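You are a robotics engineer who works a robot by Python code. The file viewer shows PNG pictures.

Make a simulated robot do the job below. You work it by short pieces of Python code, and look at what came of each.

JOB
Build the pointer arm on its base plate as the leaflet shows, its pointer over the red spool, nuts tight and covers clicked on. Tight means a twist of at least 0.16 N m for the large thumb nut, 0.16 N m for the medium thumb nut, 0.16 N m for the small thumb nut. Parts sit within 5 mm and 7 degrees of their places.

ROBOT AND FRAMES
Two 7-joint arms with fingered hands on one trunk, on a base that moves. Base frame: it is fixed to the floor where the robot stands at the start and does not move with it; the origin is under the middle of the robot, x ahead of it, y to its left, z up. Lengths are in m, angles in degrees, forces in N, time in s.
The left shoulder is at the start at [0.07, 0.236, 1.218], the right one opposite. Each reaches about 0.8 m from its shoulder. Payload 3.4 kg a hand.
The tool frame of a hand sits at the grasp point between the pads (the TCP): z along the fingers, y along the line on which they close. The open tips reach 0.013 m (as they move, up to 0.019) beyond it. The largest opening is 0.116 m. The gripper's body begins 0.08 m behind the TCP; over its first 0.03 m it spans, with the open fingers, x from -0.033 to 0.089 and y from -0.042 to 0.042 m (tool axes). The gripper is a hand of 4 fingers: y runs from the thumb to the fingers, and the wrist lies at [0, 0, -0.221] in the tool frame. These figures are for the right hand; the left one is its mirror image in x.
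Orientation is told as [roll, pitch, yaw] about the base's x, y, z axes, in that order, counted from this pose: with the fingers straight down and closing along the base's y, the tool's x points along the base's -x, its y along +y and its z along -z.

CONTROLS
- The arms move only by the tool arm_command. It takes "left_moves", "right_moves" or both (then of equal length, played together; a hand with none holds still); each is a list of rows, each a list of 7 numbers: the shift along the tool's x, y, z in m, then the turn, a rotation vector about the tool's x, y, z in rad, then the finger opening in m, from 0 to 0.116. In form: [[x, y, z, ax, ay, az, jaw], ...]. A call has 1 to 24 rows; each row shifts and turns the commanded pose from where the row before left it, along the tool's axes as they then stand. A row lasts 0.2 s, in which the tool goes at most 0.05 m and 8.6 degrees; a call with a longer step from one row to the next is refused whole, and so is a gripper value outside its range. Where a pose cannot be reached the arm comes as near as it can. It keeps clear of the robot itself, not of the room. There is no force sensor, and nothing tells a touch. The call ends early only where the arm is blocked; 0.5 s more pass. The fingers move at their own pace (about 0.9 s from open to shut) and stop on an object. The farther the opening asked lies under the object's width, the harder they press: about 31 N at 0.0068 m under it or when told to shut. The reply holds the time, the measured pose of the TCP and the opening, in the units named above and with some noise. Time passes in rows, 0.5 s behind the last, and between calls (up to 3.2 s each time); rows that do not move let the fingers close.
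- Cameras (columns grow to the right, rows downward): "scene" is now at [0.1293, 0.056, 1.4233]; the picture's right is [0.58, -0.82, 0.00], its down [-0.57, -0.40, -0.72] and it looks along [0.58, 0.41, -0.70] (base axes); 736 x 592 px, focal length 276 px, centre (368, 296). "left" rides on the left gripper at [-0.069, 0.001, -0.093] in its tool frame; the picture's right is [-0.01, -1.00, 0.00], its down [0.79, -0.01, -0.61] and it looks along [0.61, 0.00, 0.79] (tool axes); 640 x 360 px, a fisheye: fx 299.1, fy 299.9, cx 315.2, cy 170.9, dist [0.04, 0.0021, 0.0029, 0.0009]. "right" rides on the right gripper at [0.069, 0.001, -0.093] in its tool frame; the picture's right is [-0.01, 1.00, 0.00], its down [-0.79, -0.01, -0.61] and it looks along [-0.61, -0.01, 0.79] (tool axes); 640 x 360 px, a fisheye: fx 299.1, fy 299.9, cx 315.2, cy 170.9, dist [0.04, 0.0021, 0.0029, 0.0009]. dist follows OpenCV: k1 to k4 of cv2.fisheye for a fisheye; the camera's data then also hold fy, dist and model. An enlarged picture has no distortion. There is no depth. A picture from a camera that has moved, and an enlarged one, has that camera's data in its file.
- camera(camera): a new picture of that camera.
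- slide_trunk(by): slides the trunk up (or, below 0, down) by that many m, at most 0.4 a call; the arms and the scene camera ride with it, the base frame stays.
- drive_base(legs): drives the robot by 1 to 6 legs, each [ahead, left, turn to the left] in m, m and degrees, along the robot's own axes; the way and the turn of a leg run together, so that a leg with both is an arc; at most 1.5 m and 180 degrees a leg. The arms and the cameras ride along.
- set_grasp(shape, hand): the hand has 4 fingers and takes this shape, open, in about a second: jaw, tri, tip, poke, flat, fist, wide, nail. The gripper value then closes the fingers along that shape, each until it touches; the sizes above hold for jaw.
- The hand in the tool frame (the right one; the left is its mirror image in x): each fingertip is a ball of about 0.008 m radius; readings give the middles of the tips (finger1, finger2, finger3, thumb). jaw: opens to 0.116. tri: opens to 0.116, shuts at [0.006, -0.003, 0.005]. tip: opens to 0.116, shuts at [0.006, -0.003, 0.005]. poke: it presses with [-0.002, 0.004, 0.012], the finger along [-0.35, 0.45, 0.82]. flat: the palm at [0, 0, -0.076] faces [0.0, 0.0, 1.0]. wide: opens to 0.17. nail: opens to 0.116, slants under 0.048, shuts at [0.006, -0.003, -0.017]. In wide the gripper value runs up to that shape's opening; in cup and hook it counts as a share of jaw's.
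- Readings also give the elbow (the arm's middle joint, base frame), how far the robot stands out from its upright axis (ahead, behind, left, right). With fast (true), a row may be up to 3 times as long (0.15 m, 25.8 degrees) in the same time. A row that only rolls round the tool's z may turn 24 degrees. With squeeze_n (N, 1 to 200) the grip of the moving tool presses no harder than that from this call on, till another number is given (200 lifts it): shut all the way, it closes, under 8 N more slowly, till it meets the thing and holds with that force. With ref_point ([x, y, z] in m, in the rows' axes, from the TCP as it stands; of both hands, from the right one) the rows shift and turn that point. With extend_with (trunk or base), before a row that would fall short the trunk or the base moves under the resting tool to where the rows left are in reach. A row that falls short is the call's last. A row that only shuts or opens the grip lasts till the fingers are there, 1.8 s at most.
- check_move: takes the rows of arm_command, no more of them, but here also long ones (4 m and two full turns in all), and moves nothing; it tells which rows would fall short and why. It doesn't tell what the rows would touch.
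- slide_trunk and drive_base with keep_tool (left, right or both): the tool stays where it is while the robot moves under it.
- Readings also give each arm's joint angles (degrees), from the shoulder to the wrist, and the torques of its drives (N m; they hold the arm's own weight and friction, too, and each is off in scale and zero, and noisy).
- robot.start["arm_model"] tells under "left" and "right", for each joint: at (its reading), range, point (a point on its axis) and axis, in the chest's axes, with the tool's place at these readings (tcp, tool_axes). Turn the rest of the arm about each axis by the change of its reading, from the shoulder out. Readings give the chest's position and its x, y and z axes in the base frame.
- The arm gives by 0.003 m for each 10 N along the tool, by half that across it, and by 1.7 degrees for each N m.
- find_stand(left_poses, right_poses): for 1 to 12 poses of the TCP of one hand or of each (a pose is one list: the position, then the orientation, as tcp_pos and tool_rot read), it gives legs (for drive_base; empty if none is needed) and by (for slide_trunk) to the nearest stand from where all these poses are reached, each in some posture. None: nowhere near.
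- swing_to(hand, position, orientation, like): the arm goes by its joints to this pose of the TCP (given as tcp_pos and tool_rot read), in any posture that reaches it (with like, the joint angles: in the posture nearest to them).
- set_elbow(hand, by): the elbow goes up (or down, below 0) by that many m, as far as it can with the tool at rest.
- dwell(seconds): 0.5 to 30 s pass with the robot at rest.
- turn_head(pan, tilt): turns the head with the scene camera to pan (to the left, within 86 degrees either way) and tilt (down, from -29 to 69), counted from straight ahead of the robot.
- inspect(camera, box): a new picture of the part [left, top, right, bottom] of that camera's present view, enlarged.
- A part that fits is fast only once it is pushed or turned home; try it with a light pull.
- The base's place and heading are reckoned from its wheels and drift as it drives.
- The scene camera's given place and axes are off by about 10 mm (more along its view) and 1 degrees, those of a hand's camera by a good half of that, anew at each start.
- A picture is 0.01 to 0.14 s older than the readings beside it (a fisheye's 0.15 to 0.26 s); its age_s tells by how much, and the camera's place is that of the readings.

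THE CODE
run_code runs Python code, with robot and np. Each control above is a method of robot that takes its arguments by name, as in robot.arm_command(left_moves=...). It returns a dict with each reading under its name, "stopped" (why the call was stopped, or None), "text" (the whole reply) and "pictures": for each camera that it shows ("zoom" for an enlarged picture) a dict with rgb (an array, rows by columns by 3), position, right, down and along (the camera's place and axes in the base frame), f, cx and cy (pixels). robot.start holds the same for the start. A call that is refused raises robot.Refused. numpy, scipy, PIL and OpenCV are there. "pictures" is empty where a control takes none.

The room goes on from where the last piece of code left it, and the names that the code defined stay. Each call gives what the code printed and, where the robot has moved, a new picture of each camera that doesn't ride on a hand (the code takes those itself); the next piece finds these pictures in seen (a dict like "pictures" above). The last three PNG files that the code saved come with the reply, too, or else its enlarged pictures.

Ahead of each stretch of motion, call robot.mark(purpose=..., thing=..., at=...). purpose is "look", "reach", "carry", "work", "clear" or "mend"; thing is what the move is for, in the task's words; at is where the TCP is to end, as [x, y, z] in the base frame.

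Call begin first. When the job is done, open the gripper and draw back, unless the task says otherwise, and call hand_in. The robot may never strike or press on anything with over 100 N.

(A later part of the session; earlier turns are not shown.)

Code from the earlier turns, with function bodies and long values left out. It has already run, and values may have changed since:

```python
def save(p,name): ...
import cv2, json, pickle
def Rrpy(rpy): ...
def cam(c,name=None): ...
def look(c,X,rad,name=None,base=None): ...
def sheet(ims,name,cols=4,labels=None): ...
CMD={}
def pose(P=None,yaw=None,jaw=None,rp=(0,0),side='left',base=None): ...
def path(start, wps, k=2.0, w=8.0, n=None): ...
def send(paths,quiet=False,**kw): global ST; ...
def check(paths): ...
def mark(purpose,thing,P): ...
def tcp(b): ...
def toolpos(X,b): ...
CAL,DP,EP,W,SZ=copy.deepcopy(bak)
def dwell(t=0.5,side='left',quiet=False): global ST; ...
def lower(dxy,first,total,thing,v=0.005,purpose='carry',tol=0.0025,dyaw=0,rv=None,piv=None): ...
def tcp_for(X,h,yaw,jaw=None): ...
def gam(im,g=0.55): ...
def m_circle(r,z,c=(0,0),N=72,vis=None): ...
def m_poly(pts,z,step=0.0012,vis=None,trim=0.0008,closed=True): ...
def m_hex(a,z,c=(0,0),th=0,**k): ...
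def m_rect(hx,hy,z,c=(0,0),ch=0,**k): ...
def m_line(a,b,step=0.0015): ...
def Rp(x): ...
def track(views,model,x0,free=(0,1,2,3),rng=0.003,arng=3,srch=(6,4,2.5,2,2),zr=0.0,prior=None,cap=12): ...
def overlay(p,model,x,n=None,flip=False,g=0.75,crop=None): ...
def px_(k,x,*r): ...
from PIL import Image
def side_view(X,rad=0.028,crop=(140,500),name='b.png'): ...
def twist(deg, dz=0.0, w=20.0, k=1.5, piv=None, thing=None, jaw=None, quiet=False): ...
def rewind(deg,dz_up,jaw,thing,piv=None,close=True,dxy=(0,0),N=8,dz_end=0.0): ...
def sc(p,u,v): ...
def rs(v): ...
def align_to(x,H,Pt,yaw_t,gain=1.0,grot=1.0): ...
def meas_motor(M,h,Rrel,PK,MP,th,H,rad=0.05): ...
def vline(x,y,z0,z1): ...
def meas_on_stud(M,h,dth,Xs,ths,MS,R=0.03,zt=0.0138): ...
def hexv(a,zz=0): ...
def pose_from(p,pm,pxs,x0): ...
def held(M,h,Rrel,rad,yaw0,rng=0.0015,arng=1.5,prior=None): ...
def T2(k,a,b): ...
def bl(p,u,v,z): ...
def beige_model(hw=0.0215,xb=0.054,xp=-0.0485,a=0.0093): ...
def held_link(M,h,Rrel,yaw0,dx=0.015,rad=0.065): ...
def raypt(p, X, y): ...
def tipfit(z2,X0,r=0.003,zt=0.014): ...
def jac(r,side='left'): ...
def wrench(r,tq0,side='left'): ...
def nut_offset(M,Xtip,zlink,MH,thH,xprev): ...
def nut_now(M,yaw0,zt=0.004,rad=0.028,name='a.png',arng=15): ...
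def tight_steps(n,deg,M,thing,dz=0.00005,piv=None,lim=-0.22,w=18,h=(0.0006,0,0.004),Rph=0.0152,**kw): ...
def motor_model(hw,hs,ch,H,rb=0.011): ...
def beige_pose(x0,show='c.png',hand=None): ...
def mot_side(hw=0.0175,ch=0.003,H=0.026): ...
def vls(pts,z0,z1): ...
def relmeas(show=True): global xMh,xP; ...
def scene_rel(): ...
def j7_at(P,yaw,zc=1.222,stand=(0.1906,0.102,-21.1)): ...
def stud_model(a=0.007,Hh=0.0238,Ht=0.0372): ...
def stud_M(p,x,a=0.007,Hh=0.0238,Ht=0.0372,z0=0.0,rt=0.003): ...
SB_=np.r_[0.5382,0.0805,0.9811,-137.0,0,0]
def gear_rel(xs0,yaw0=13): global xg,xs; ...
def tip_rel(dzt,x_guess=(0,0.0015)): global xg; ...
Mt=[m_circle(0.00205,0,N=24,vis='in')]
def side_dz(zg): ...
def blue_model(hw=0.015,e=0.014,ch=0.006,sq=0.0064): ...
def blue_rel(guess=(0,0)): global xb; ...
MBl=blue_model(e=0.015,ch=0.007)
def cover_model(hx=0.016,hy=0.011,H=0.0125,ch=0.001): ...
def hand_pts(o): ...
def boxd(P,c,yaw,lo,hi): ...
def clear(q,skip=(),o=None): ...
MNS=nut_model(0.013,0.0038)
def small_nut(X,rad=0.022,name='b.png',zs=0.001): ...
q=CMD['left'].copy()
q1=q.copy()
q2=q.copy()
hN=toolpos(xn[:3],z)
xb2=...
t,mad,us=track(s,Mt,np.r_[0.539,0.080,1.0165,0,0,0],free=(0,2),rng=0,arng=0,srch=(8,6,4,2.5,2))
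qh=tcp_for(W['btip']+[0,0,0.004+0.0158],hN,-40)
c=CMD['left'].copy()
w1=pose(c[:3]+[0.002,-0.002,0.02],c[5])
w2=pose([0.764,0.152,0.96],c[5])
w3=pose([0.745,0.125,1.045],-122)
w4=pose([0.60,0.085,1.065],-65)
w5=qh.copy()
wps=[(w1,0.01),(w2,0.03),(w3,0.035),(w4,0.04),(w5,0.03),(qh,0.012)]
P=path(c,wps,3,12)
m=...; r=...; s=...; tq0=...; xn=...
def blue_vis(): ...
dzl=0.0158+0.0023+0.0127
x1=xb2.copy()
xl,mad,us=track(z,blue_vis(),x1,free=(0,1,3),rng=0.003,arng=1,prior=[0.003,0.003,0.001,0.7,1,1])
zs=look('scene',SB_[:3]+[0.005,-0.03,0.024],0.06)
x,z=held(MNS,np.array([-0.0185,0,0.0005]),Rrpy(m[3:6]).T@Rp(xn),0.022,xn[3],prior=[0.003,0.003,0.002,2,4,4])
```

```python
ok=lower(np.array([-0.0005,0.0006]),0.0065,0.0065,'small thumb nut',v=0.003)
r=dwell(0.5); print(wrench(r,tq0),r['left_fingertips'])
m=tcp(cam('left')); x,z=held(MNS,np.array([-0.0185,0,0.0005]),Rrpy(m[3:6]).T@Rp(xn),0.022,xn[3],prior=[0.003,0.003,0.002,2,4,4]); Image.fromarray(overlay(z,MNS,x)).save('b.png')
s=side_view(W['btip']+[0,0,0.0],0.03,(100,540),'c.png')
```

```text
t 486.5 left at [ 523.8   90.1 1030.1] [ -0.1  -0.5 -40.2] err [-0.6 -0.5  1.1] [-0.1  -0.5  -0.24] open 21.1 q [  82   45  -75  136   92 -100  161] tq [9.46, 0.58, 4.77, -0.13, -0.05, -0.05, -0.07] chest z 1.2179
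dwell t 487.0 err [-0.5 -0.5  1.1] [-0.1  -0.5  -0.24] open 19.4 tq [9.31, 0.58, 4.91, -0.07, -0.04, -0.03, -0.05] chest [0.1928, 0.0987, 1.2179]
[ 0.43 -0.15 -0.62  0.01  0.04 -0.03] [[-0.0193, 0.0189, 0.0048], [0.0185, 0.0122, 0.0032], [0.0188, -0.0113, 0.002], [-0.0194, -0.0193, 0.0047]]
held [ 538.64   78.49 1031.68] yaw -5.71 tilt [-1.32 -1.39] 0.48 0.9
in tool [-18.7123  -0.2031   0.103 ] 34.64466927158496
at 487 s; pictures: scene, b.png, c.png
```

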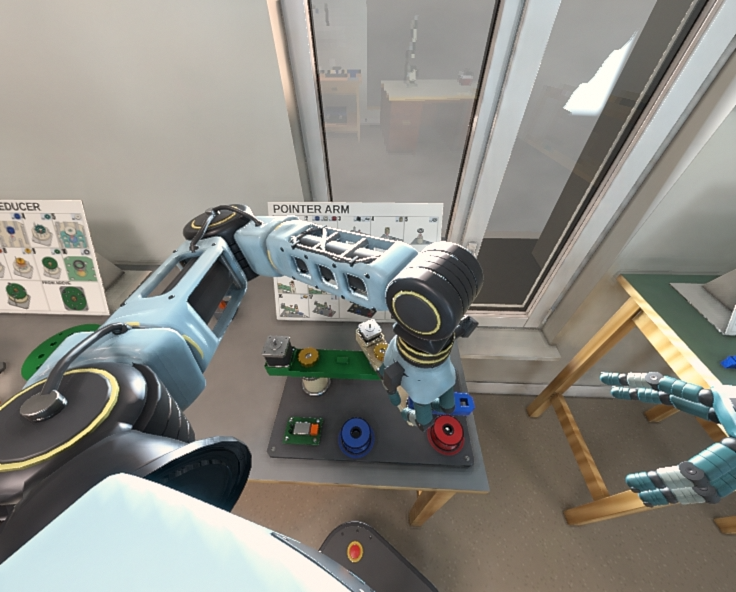

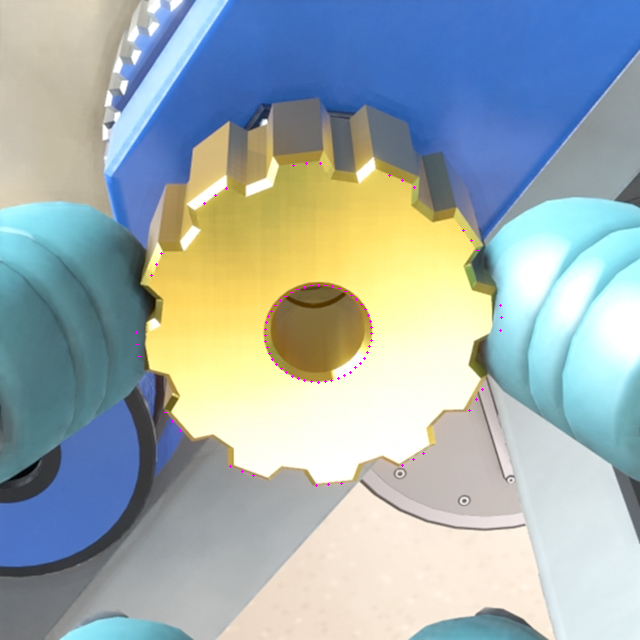

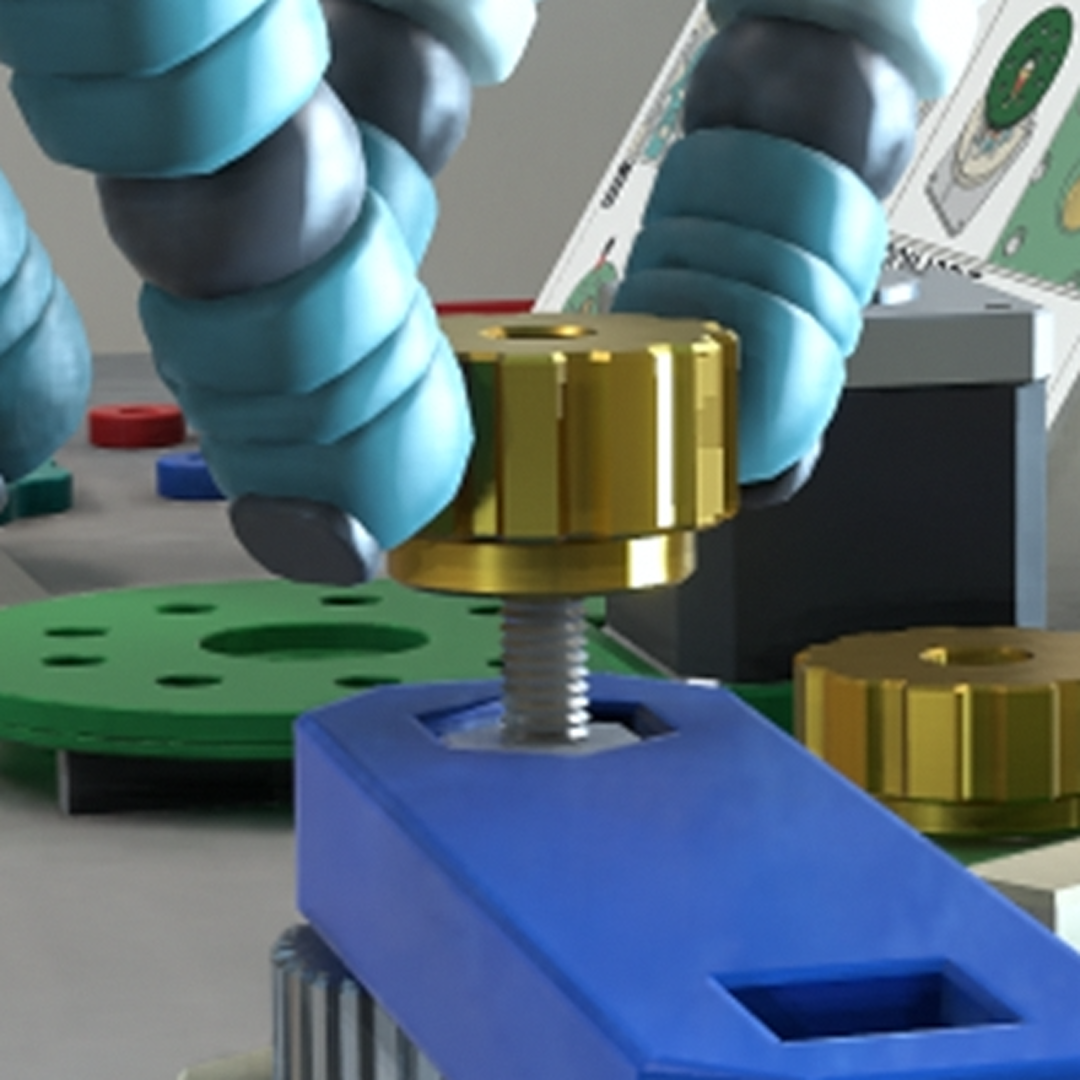

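```python
ok=lower(np.array([0.0001,0.0]),0.0068,0.0068,'small thumb nut',v=0.003,tol=0.004)
r=dwell(0.5); print(wrench(r,tq0),r['left_fingertips'])
m=tcp(cam('left')); x,z=held(MNS,np.array([-0.0185,0,0.0]),Rrpy(m[3:6]).T@Rp(xn),0.022,xn[3],prior=[0.003,0.003,0.002,2,4,4]); Image.fromarray(overlay(z,MNS,x)).save('b.png')
s=side_view(W['btip']+[0,0,0.0],0.03,(100,540),'c.png')
```

```text
t 488.4 left at [ 524.5   91.4 1024.7] [ -0.1  -0.5 -40.2] err [-0.   0.7  2.5] [-0.1  -0.5  -0.24] open 20.3 q [  82   45  -76  136   91 -100  161] tq [8.89, 0.31, 4.75, -0.02, -0.09, -0.09, -0.02] chest z 1.2179
dwell t 488.9 err [-0.   0.7  2.5] [-0.1  -0.5  -0.24] open 21.6 tq [9.04, 1.01, 4.98, -0.07, -0.02, -0.07, -0.07] chest [0.1927, 0.0987, 1.2179]
[ 0.33 -0.42 -0.64  0.02  0.02 -0.01] [[-0.0193, 0.0189, 0.0048], [0.0188, 0.0143, 0.0046], [0.0189, -0.0144, 0.003], [-0.0196, -0.0197, 0.0064]]
held [ 537.52   78.7  1025.05] yaw -5.71 tilt [ 0.26 -1.6 ] 0.34 0.89
in tool [-18.9382  -0.5155   0.2106] 34.552822419569935
at 489 s; pictures: scene, b.png, c.png
```

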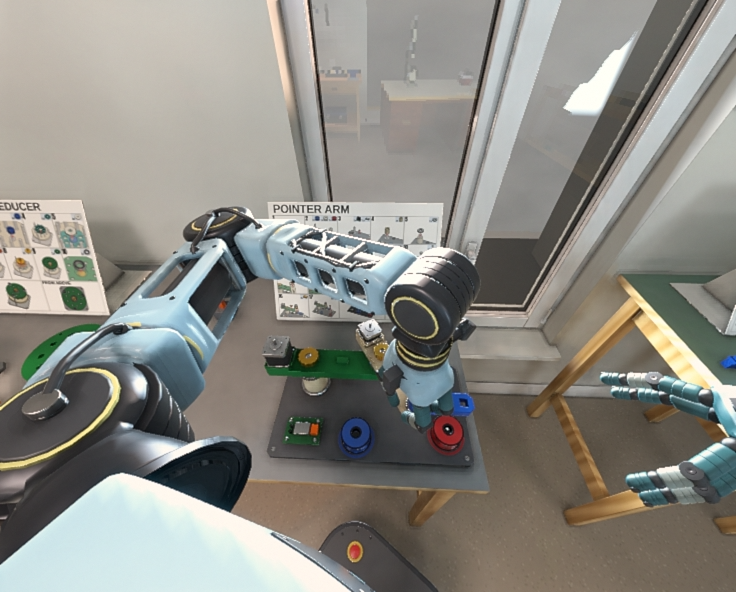

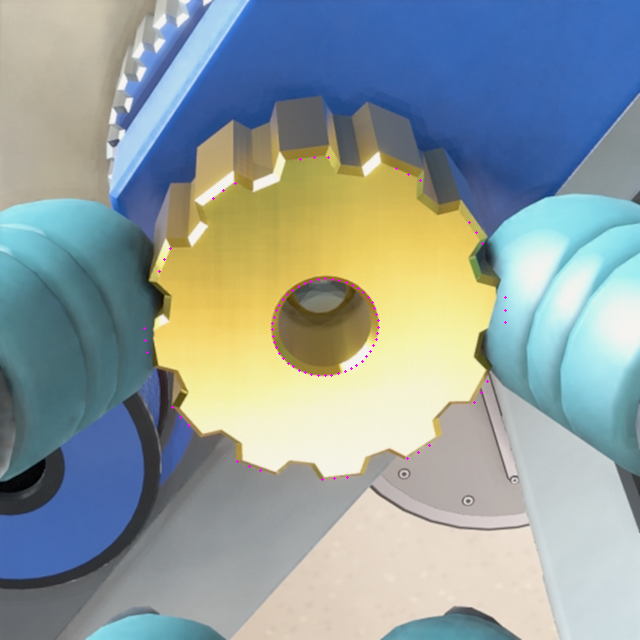

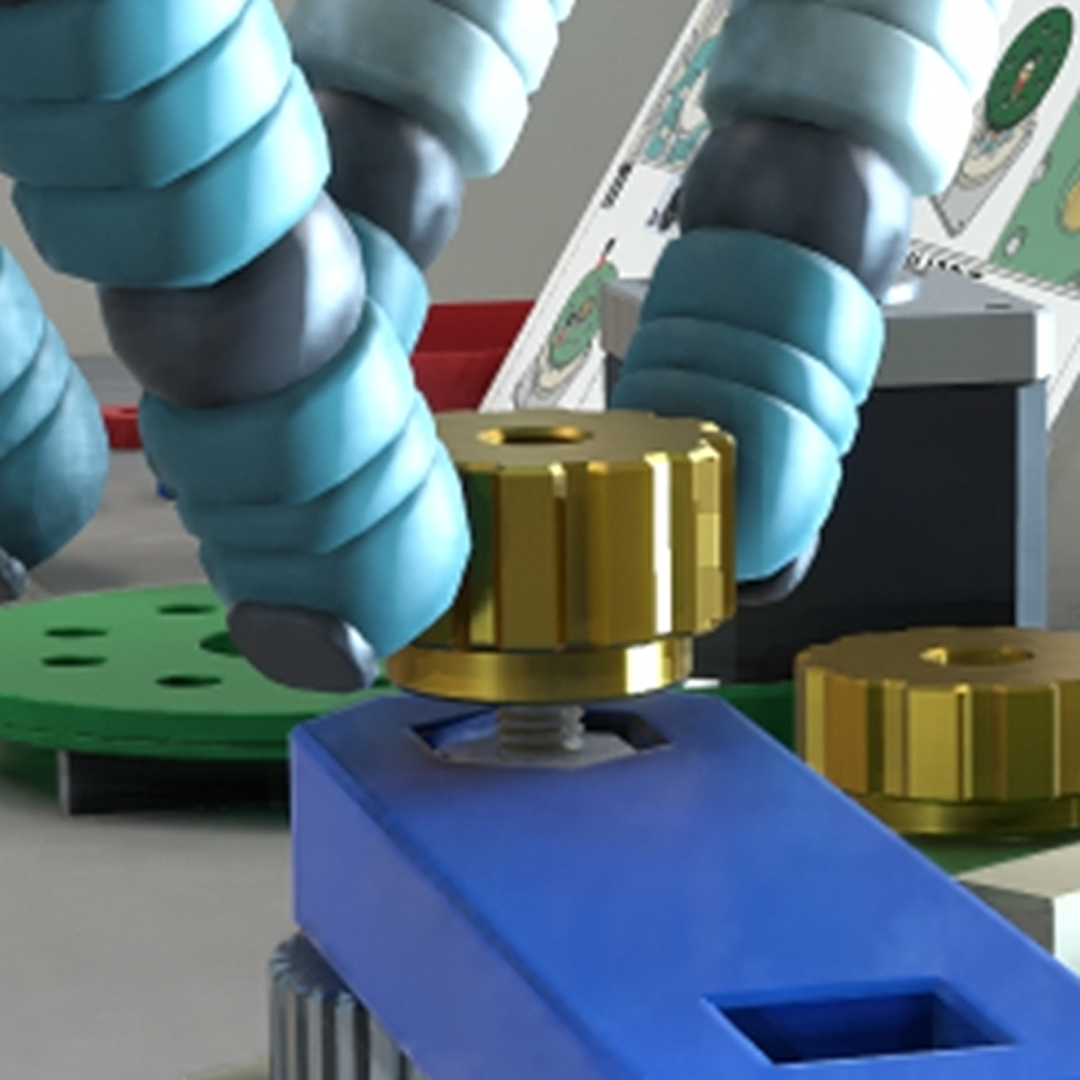

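```python
PV=np.array([-0.0195,-0.0003,0.0])
P=twist(160,0.00045,w=15,k=1.5,piv=PV); check({'left':P}); mark('work','small thumb nut',P[-1])
r=send({'left':P},fast=True); r=dwell(0.5); print(wrench(r,tq0),r['left_fingertips'])
m=tcp(cam('left')); xn,z,m=small_nut(m[:3]+Rrpy(m[3:6])@[-0.0188,0,0.0003])
s=side_view(W['btip']+[0,0,0.0],0.03,(100,540),'c.png')
```

```text
check 13 rows: every row is in reach
left fingertips at the last pose, as now bent (base frame): [[0.529, 0.058, 1.02], [0.566, 0.048, 1.021], [0.577, 0.075, 1.021], [0.543, 0.094, 1.019]]
t 492.2 left at [ 557.    71.6 1024.8] [   0.1   -0.2 -199.9] err [-0.5  0.6  3. ] [ 0.1  -0.2   0.06] open 20.5 q [  82   42  -77  127   90 -100   -5] tq [9.95, 0.53, 5.06, 0.15, -0.26, -0.12, -0.13] chest z 1.2216
dwell t 492.7 err [-0.6  0.5  3. ] [ 0.2  -0.2   0.06] open 19.9 tq [10.09, 1.17, 5.24, -0.14, -0.18, -0.19, -0.1] chest [0.1917, 0.0995, 1.2216]
[-0.41 -0.73 -2.09  0.02  0.05  0.02] [[-0.0193, 0.0189, 0.0048], [0.0189, 0.0153, 0.0034], [0.0188, -0.0151, 0.0043], [-0.0196, -0.0197, 0.0064]]
nut [ 542.67   77.1  1022.43] yaw 7.03 tilt [0. 0.] 0.47 0.81
in tool [-16.5204  -0.5557   1.9846] phase in tool -3.3
at 493 s; pictures: scene, b.png, c.png
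```

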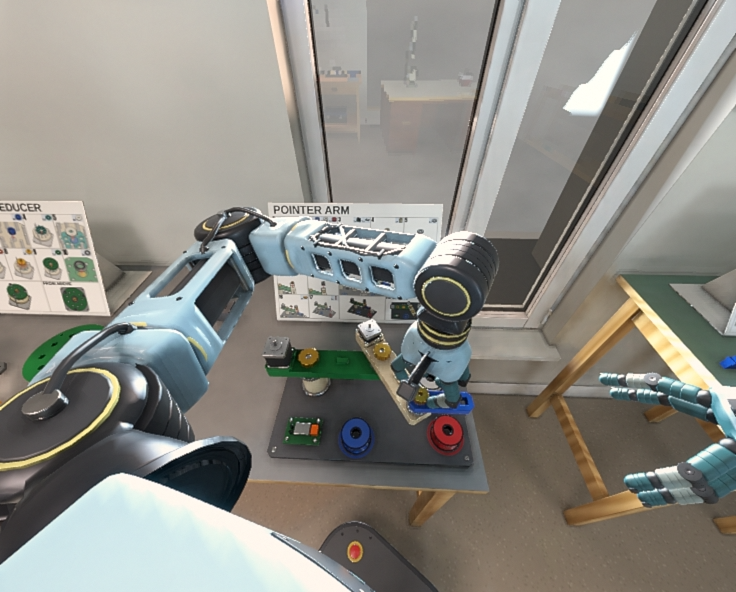

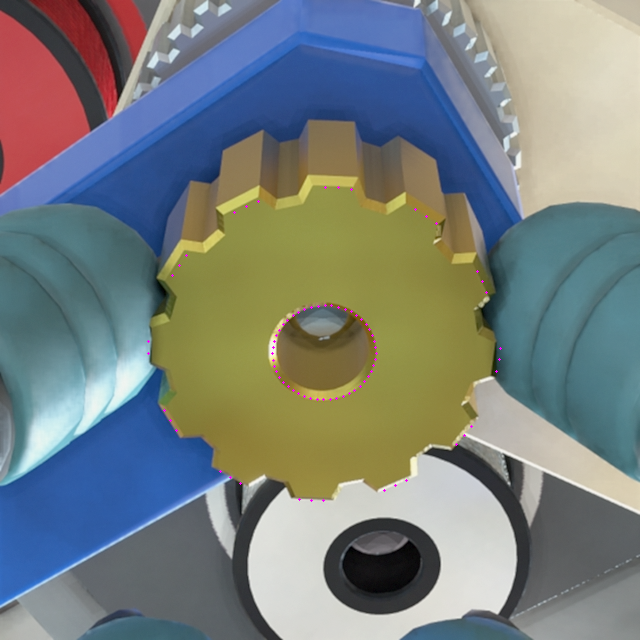

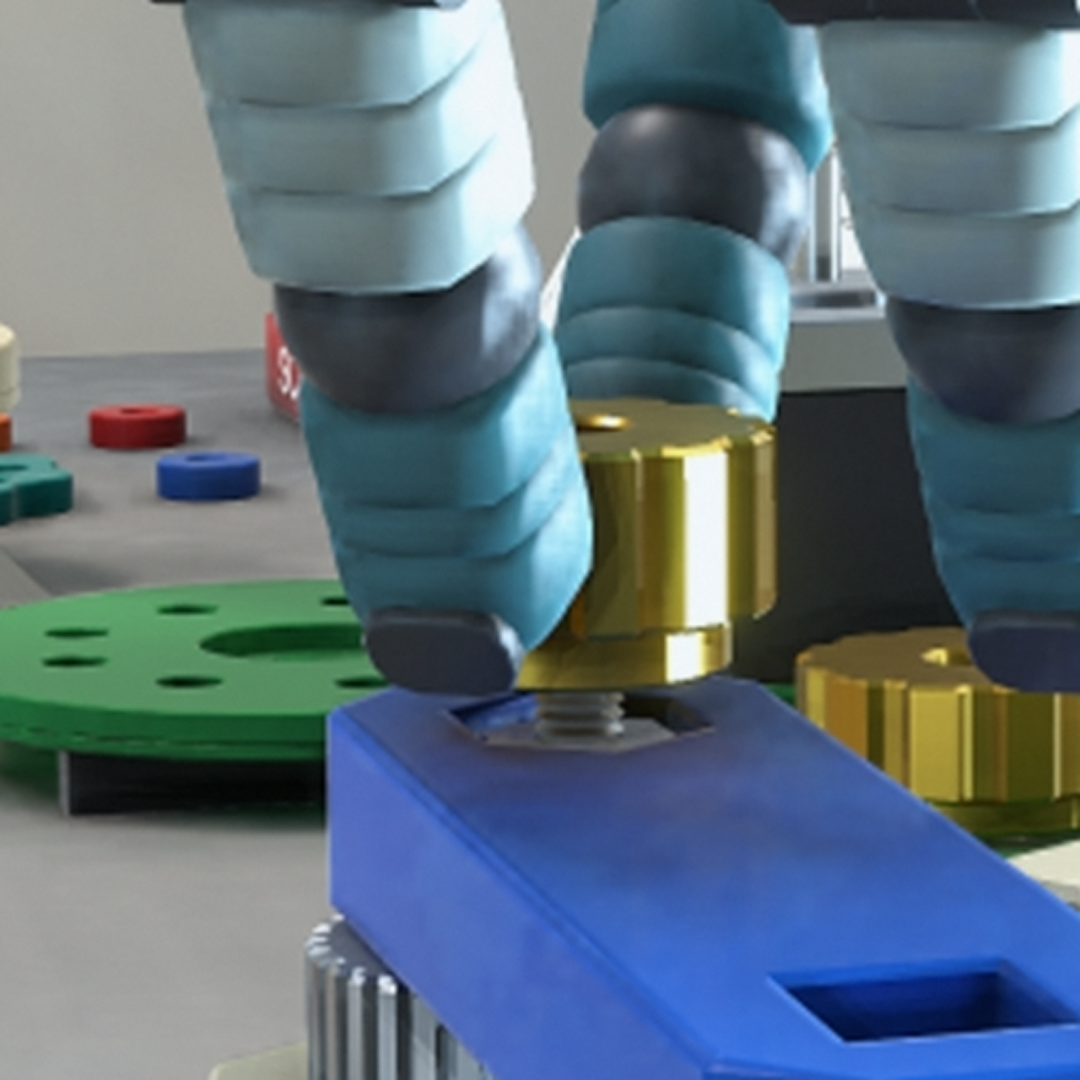

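```python
s_prev=None
def gap_view(name='c.png',X=None):
    s=look('right',W['btip']+[0,0,-0.008] if X is None else X,0.02); im=gam(s['rgb'],0.7)[::-1,::-1]; Image.fromarray(cv2.resize(im[230:410,200:440],(1440,1080),interpolation=cv2.INTER_CUBIC)).save(name); return s
s=gap_view()
Mcol=[m_circle(0.01,0.0003,vis='out',N=120)]
Mhole=[m_hex(0.0077,0,th=30)]
a,mad,us=track(s,[dict(Mcol[0],P=Mcol[0]['P'][Mcol[0]['P'][:,0]>-0.003],T=Mcol[0]['T'][Mcol[0]['P'][:,0]>-0.003],N=Mcol[0]['N'][Mcol[0]['P'][:,0]>-0.003])],np.r_[0.5413,0.078,1.0075,0,0,0],free=(0,2),rng=0,arng=0,srch=(8,5,3,2)); px_('collar',a,mad,us)
b,mad,us=track(s,Mhole,np.r_[0.5413,0.078,1.004,-77,2.7,0],free=(0,2),rng=0,arng=0,srch=(8,5,3,2)); px_('hole',b,mad,us)
Image.fromarray(cv2.resize(overlay(dict(s,rgb=overlay(s,Mcol,a,g=1)),Mhole,b,flip=True)[230:410,200:440],(1440,1080),interpolation=cv2.INTER_CUBIC)).save('a.png')
```

```text
collar [ 541.07   78.   1008.06] yaw 0.00 tilt [0. 0.] 0.27 1.0
hole [ 541.43   78.   1004.35] yaw -77.00 tilt [2.7 0. ] 0.52 0.98
at 493 s; pictures: c.png, a.png
```

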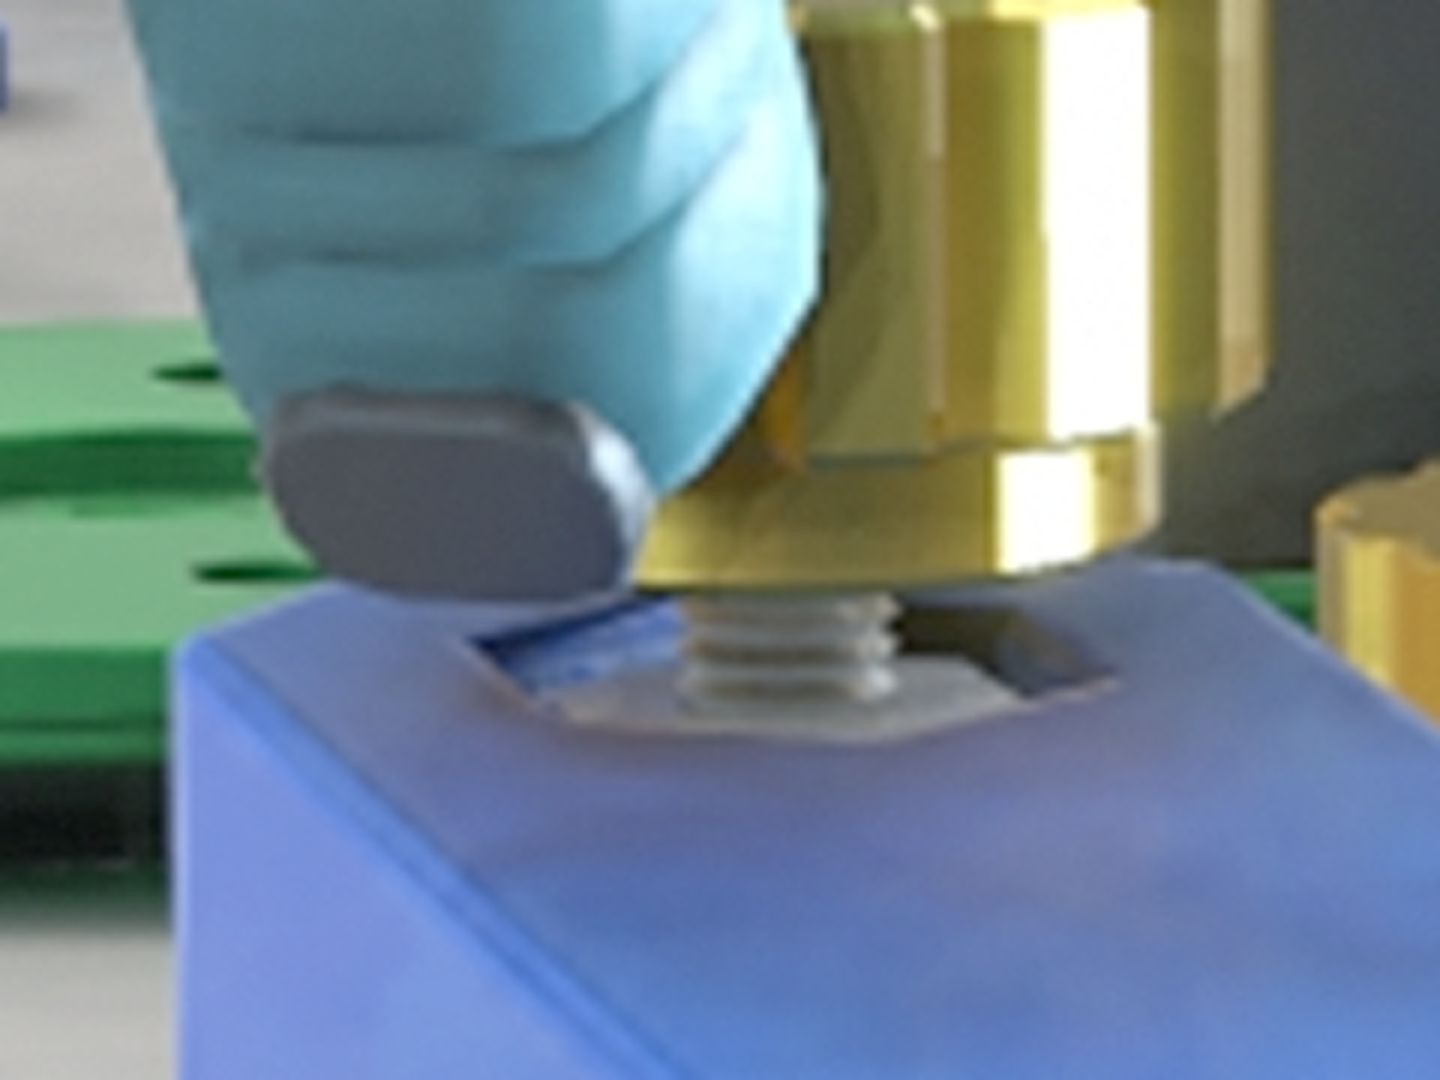

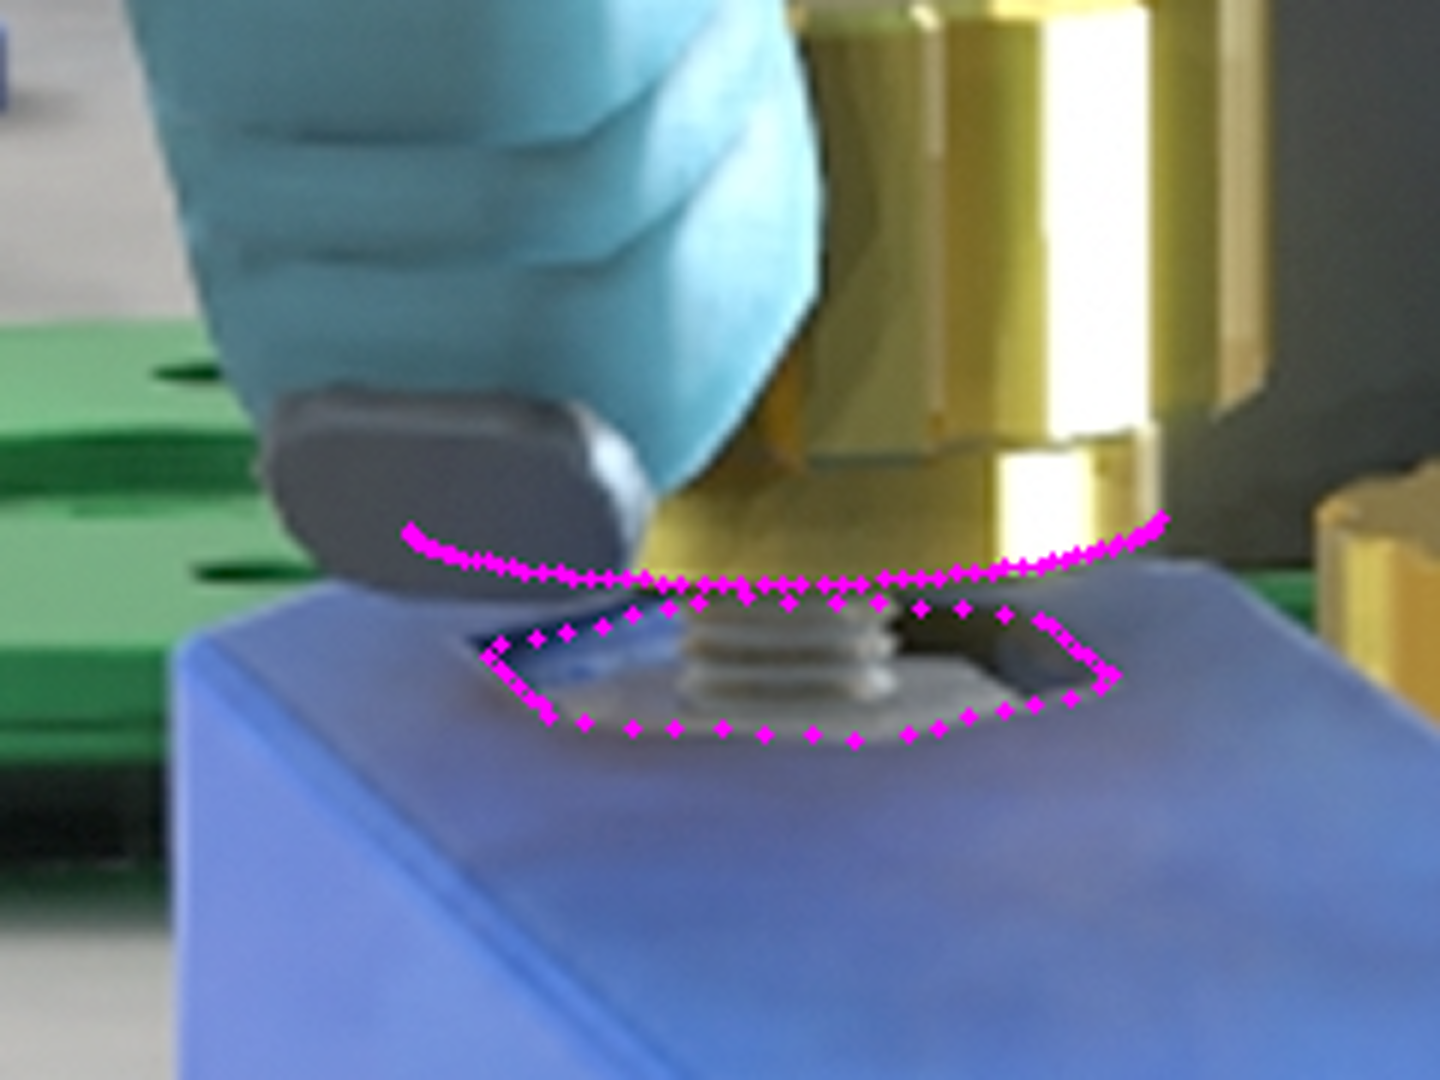

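```python
def gap(name='a.png',xg=0.539,zc=1.0075,zh=1.004):
    s=look('right',W['btip']+[0,0,-0.008],0.02)
    b,mad,us=track(s,Mhole,np.r_[xg,0.078,zh,-77,2.7,0],free=(0,2),rng=0,arng=0,srch=(12,8,5,3,2)); px_('hole',b,mad,us)
    a,mad,us=track(s,Mcol,np.r_[b[0]-0.0003,0.078,b[2]+zc-zh,0,0,0],free=(2,),rng=0,arng=0,srch=(5,3,2)); px_('collar',a,mad,us); print('gap %.2f'%((a[2]-b[2])*1000))
    im=gam(s['rgb'],0.7)[::-1,::-1]; o=overlay(dict(s,rgb=overlay(s,Mcol,a,g=1)),Mhole,b,flip=True)
    sheet([cv2.resize(i[210:420,190:450],(780,630),interpolation=cv2.INTER_CUBIC) for i in (im,o)],name,cols=2); return a,b
PV=np.array([-0.0176,-0.0005,0.0])
P=twist(160,0.0016,w=15,k=1.5,piv=PV); P[:,:2]+=np.clip(np.arange(1,len(P)+1)/4,0,1)[:,None]*np.array([-0.0018,0.0005]); check({'left':P}); mark('work','small thumb nut',P[-1])
r=send({'left':P},fast=True); r=dwell(0.5); print(r['left_fingertips'])
m=tcp(cam('left')); xn,z,m=small_nut(m[:3]+Rrpy(m[3:6])@[-0.017,0,0.001])
a,b=gap(zc=1.007,zh=1.0038); s=side_view(W['btip']+[0,0,0.0],0.03,(100,540),'c.png')
```

```text
check 13 rows: every row is in reach
left fingertips at the last pose, as now bent (base frame): [[0.537, 0.095, 1.018], [0.499, 0.093, 1.019], [0.499, 0.063, 1.019], [0.537, 0.056, 1.018]]
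t 495.9 left at [ 523.4   78.8 1023.3] [  -0.2    0.1 -359.9] err [1.7 0.4 3.1] [-0.2   0.1   0.06] open 19.1 q [  82   42  -77  134   91  -99 -158] tq [8.9, 0.62, 4.7, 0.06, 0.07, -0.08, -0.06] chest z 1.2177
dwell t 496.5 err [1.6 0.5 3.1] [-0.2   0.1   0.16] open 20.9 tq [9.49, 0.45, 4.58, 0.0, -0.04, 0.01, -0.07] chest [0.1928, 0.0996, 1.2177]
[[-0.0185, 0.0189, 0.0043], [0.0188, 0.0168, 0.0038], [0.0182, -0.0149, 0.0043], [-0.0179, -0.0199, 0.0057]]
nut [ 536.74   79.97 1022.93] yaw -4.55 tilt [0. 0.] 0.57 0.89
in tool [-14.4096  -0.611    1.0822] phase in tool -4.6
hole [ 538.23   78.   1003.19] yaw -77.00 tilt [2.7 0. ] 0.49 1.0
collar [ 537.93   78.   1006.6 ] yaw 0.00 tilt [0. 0.] 0.39 0.67
gap 3.41
at 496 s; pictures: scene, b.png, a.png, c.png
```

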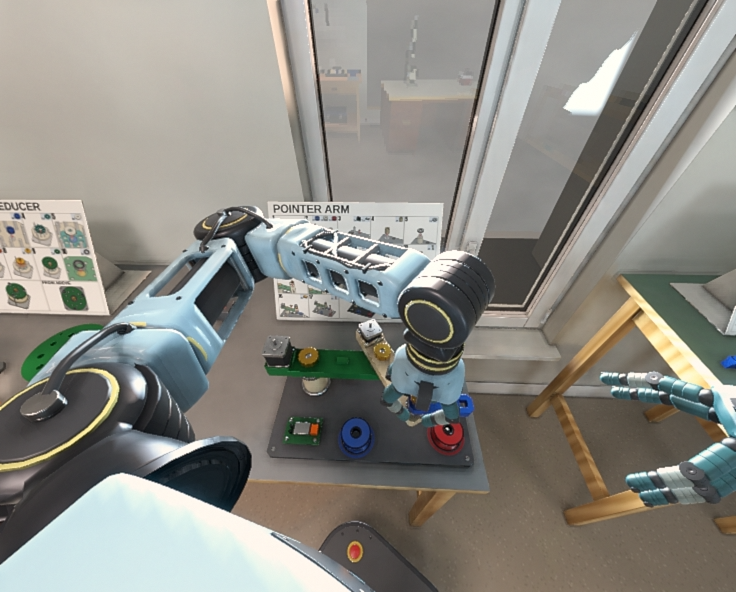

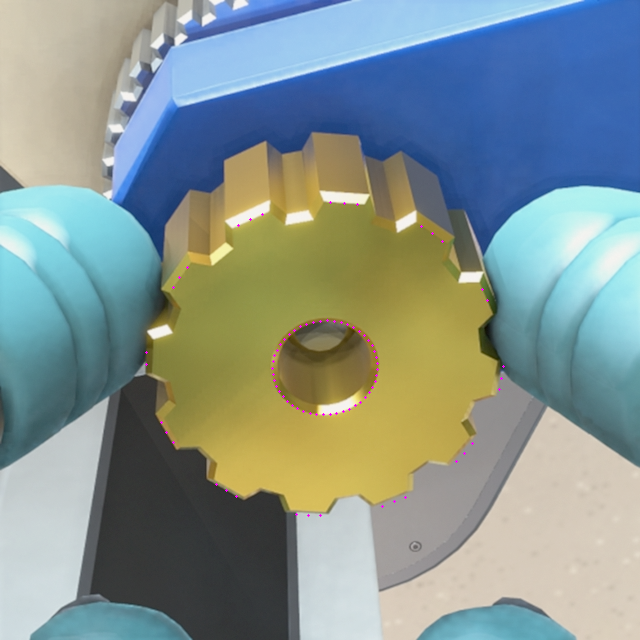

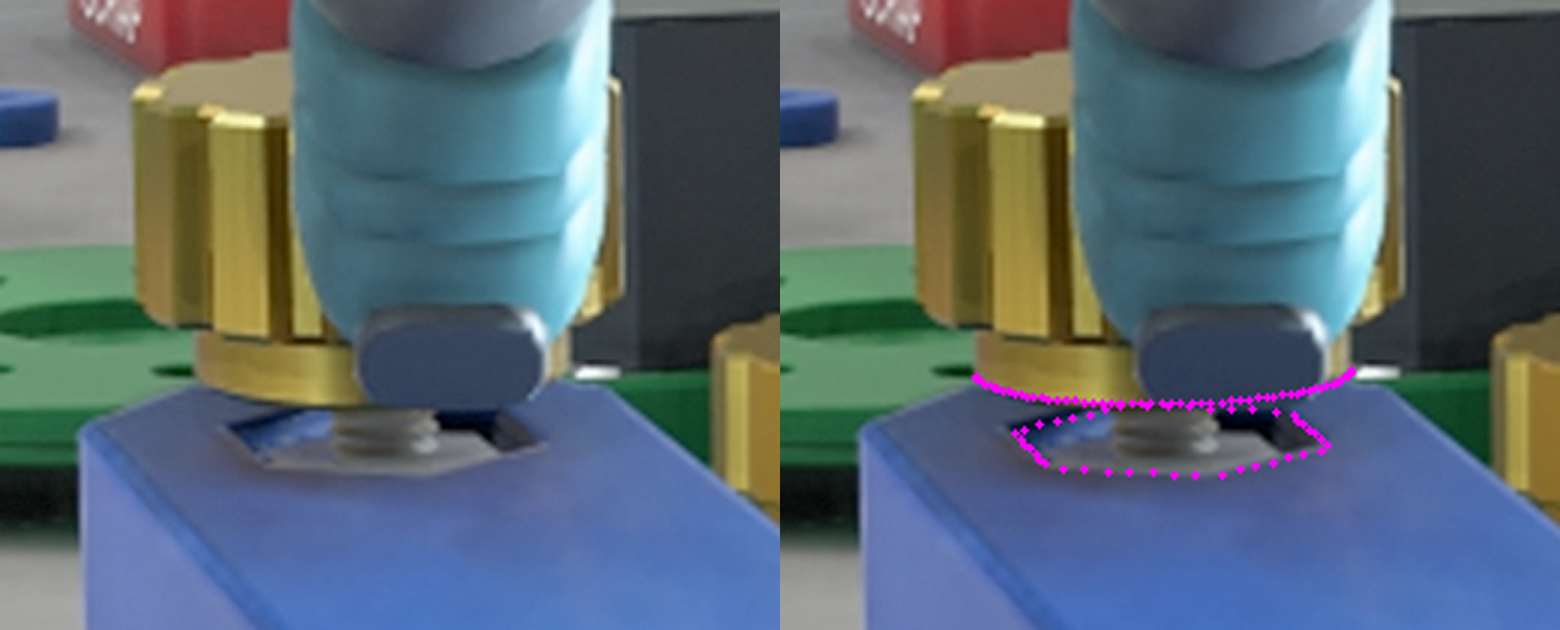

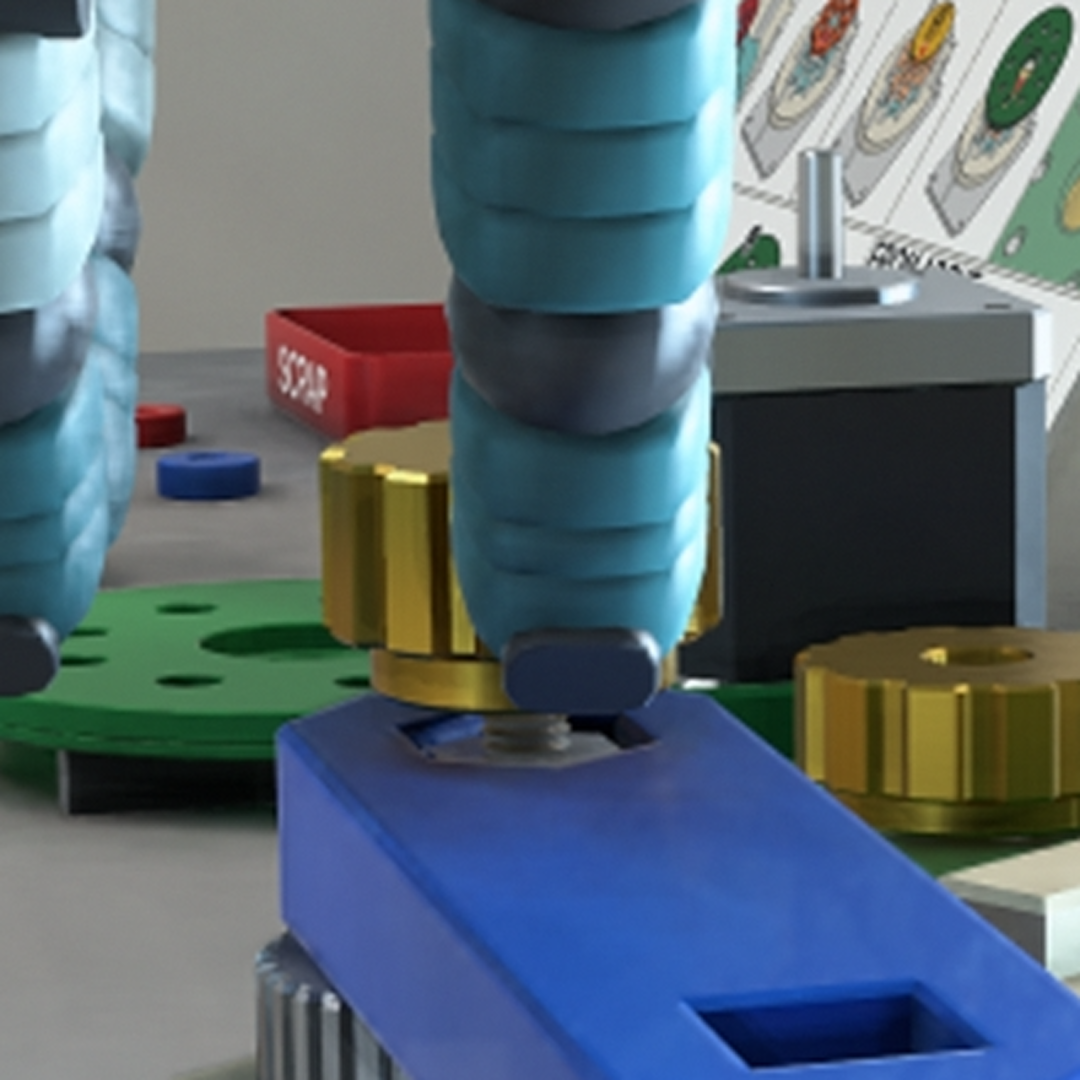

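```python
def orbit(yaw1,ctr,rad,z1,w,k=1.0,jaw=None,bulge=0.0,blend=4):
    # turn about the vertical through ctr (CMD frame); the nut sits at -rad along the tool's x
    c=CMD['left'].copy(); deg=yaw1-c[5]; N=int(np.ceil(abs(deg)/w+k-0.15)); out=[]
    at=lambda yw,r_:np.array(ctr)[:2]+(Rrpy([0,0,yw])@[r_,0.0003,0])[:2]
    e0=c[:2]-at(c[5],rad)
    for i in range(1,N+1):
        t=np.linspace(i-k,i,41); s=np.clip(t/(N-k),0,1).mean() if i<N else 1.0
        q=c.copy(); q[5]=c[5]+deg*s; q[2]=c[2]+(z1-c[2])*s; b=bulge*min(1,i/2,(N-i)/2)
        q[:2]=at(q[5],rad+b)+e0*max(0,1-i/min(blend,N))
        if jaw is not None: q[6]=jaw
        out.append(q)
    return np.array(out)
CT=np.array([0.5245,0.0907])-(Rrpy([0,0,-40])@[0.0195,0.0003,0])[:2]; print(CT)
c=CMD['left'].copy(); op=c.copy(); op[6]=0.037; op[2]+=0.001; CMD['left']=op
P=orbit(-40,CT,0.0198,1.0210,23.5,bulge=0.002); CMD['left']=c
mark('reach','small thumb nut',P[-1]); r=send({'left':np.vstack([op,P])},fast=True); r=dwell(0.5); tq0=r['left_joint torques']; print(r['left_fingertips'])
m=tcp(cam('left')); xn,z,m=small_nut(m[:3]+Rrpy(m[3:6])@[-0.0188,0,0.001])
a,b=gap(zc=1.0075,zh=1.0043)
```

```text
[0.5392 0.0779]
t 501.1 left at [ 525.1   90.4 1023.1] [ -0.1  -0.1 -40.1] err [ 0.9 -0.5  2.1] [-0.1  -0.1  -0.14] open 36.9 q [ 82  45 -77 136  91 -99 161] tq [9.49, 0.84, 4.96, 0.08, -0.03, -0.1, -0.05] chest z 1.2177
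dwell t 501.6 err [ 1.1 -0.3  2.4] [-0.1  -0.1  -0.14] open 36.9 tq [9.3, 0.93, 4.85, 0.18, -0.05, -0.05, -0.09] chest [0.1926, 0.0995, 1.2177]
[[-0.0187, 0.0272, 0.005], [0.0192, 0.0269, 0.0055], [0.0182, -0.0258, 0.0036], [-0.0177, -0.0263, 0.0051]]
nut [ 538.25   78.88 1022.66] yaw -4.89 tilt [0. 0.] 0.57 0.92
in tool [-17.4719  -1.8858   1.3795] phase in tool 5.2
hole [ 540.25   78.   1003.57] yaw -77.00 tilt [2.7 0. ] 0.53 0.74
collar [ 539.95   78.   1006.53] yaw 0.00 tilt [0. 0.] 0.96 0.43
gap 2.95
at 502 s; pictures: scene, b.png, a.png
```

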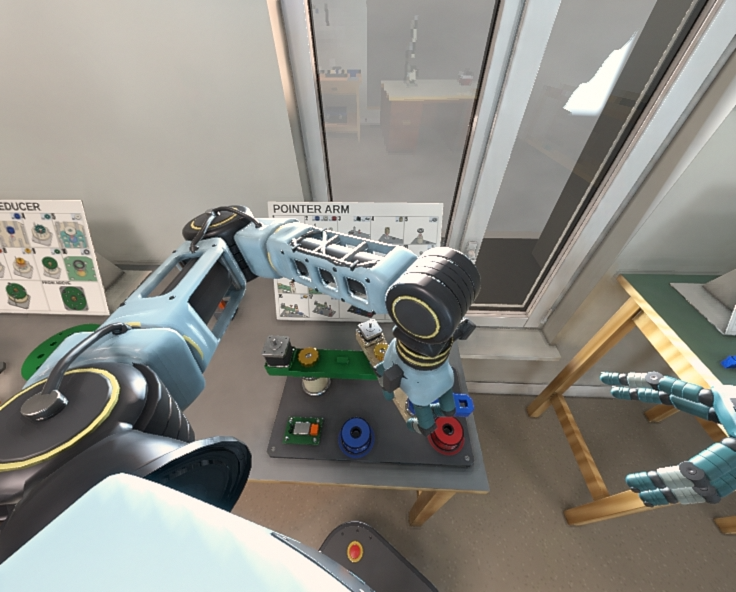

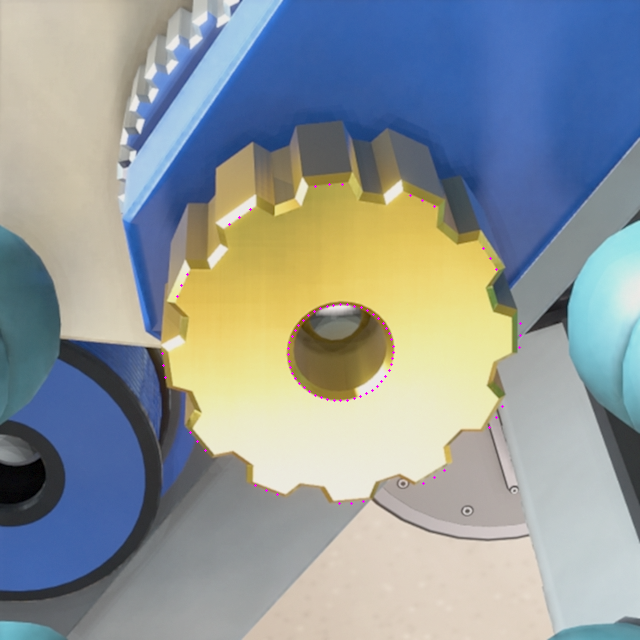

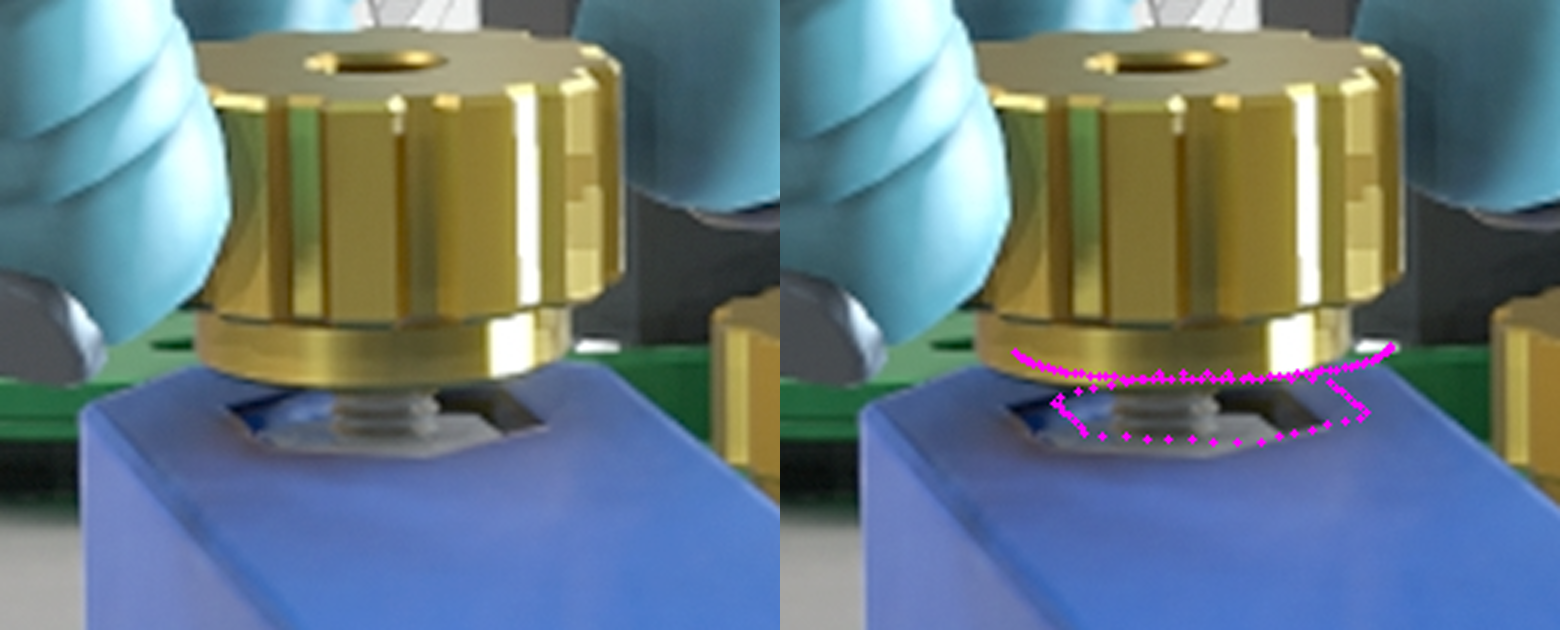

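```python
CT=CT+[-0.0009,0.0002]
def stroke(deg,z1,rad=0.0206,bulge=0.0015,w=16,N=12,dxy=(0,0),jaw=0.0205,dz0=0.0):
    c=CMD['left'].copy(); q=c.copy(); q[:2]=CT+(Rrpy([0,0,c[5]])@[rad,0.0003,0])[:2]+dxy; q[2]-=dz0; q1=q.copy(); q1[6]=0.033; q[6]=jaw
    mark('reach','small thumb nut',q); send({'left':np.array([q1,q])},squeeze_n=N,quiet=True)
    P=orbit(c[5]-deg,CT,rad,z1,w,k=1.5,bulge=bulge); mark('work','small thumb nut',P[-1]); r=send({'left':P},fast=True); print(r['left_fingertips']); return r
r=stroke(320,1.0193,dz0=0.0005)
m=tcp(cam('left')); xn,z,m=small_nut(m[:3]+Rrpy(m[3:6])@[-0.018,0,0.001])
a,b=gap(xg=0.538,zc=1.006,zh=1.0035)
```

```text
t 508.2 left at [ 517.4   79.1 1021.4] [  -0.2    0.1 -359.9] err [-0.3  0.7  2.1] [-0.2   0.1   0.06] open 19.0 q [  82   42  -78  135   90  -99 -157] tq [8.95, 0.91, 5.06, -0.24, -0.17, -0.14, -0.13] chest z 1.2208
[[-0.0189, 0.0201, 0.0047], [0.019, 0.0162, 0.0052], [0.0193, -0.0168, 0.0041], [-0.0184, -0.0183, 0.0051]]
nut [ 536.96   79.56 1021.45] yaw 6.32 tilt [0. 0.] 0.58 0.75
in tool [-20.5386   0.8169  -0.0396] phase in tool 6.2
hole [ 538.     78.   1003.83] yaw -77.00 tilt [2.7 0. ] 0.69 0.69
collar [ 537.7    78.   1006.58] yaw 0.00 tilt [0. 0.] 0.4 0.45
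gap 2.75
at 508 s; pictures: scene, b.png, a.png
```

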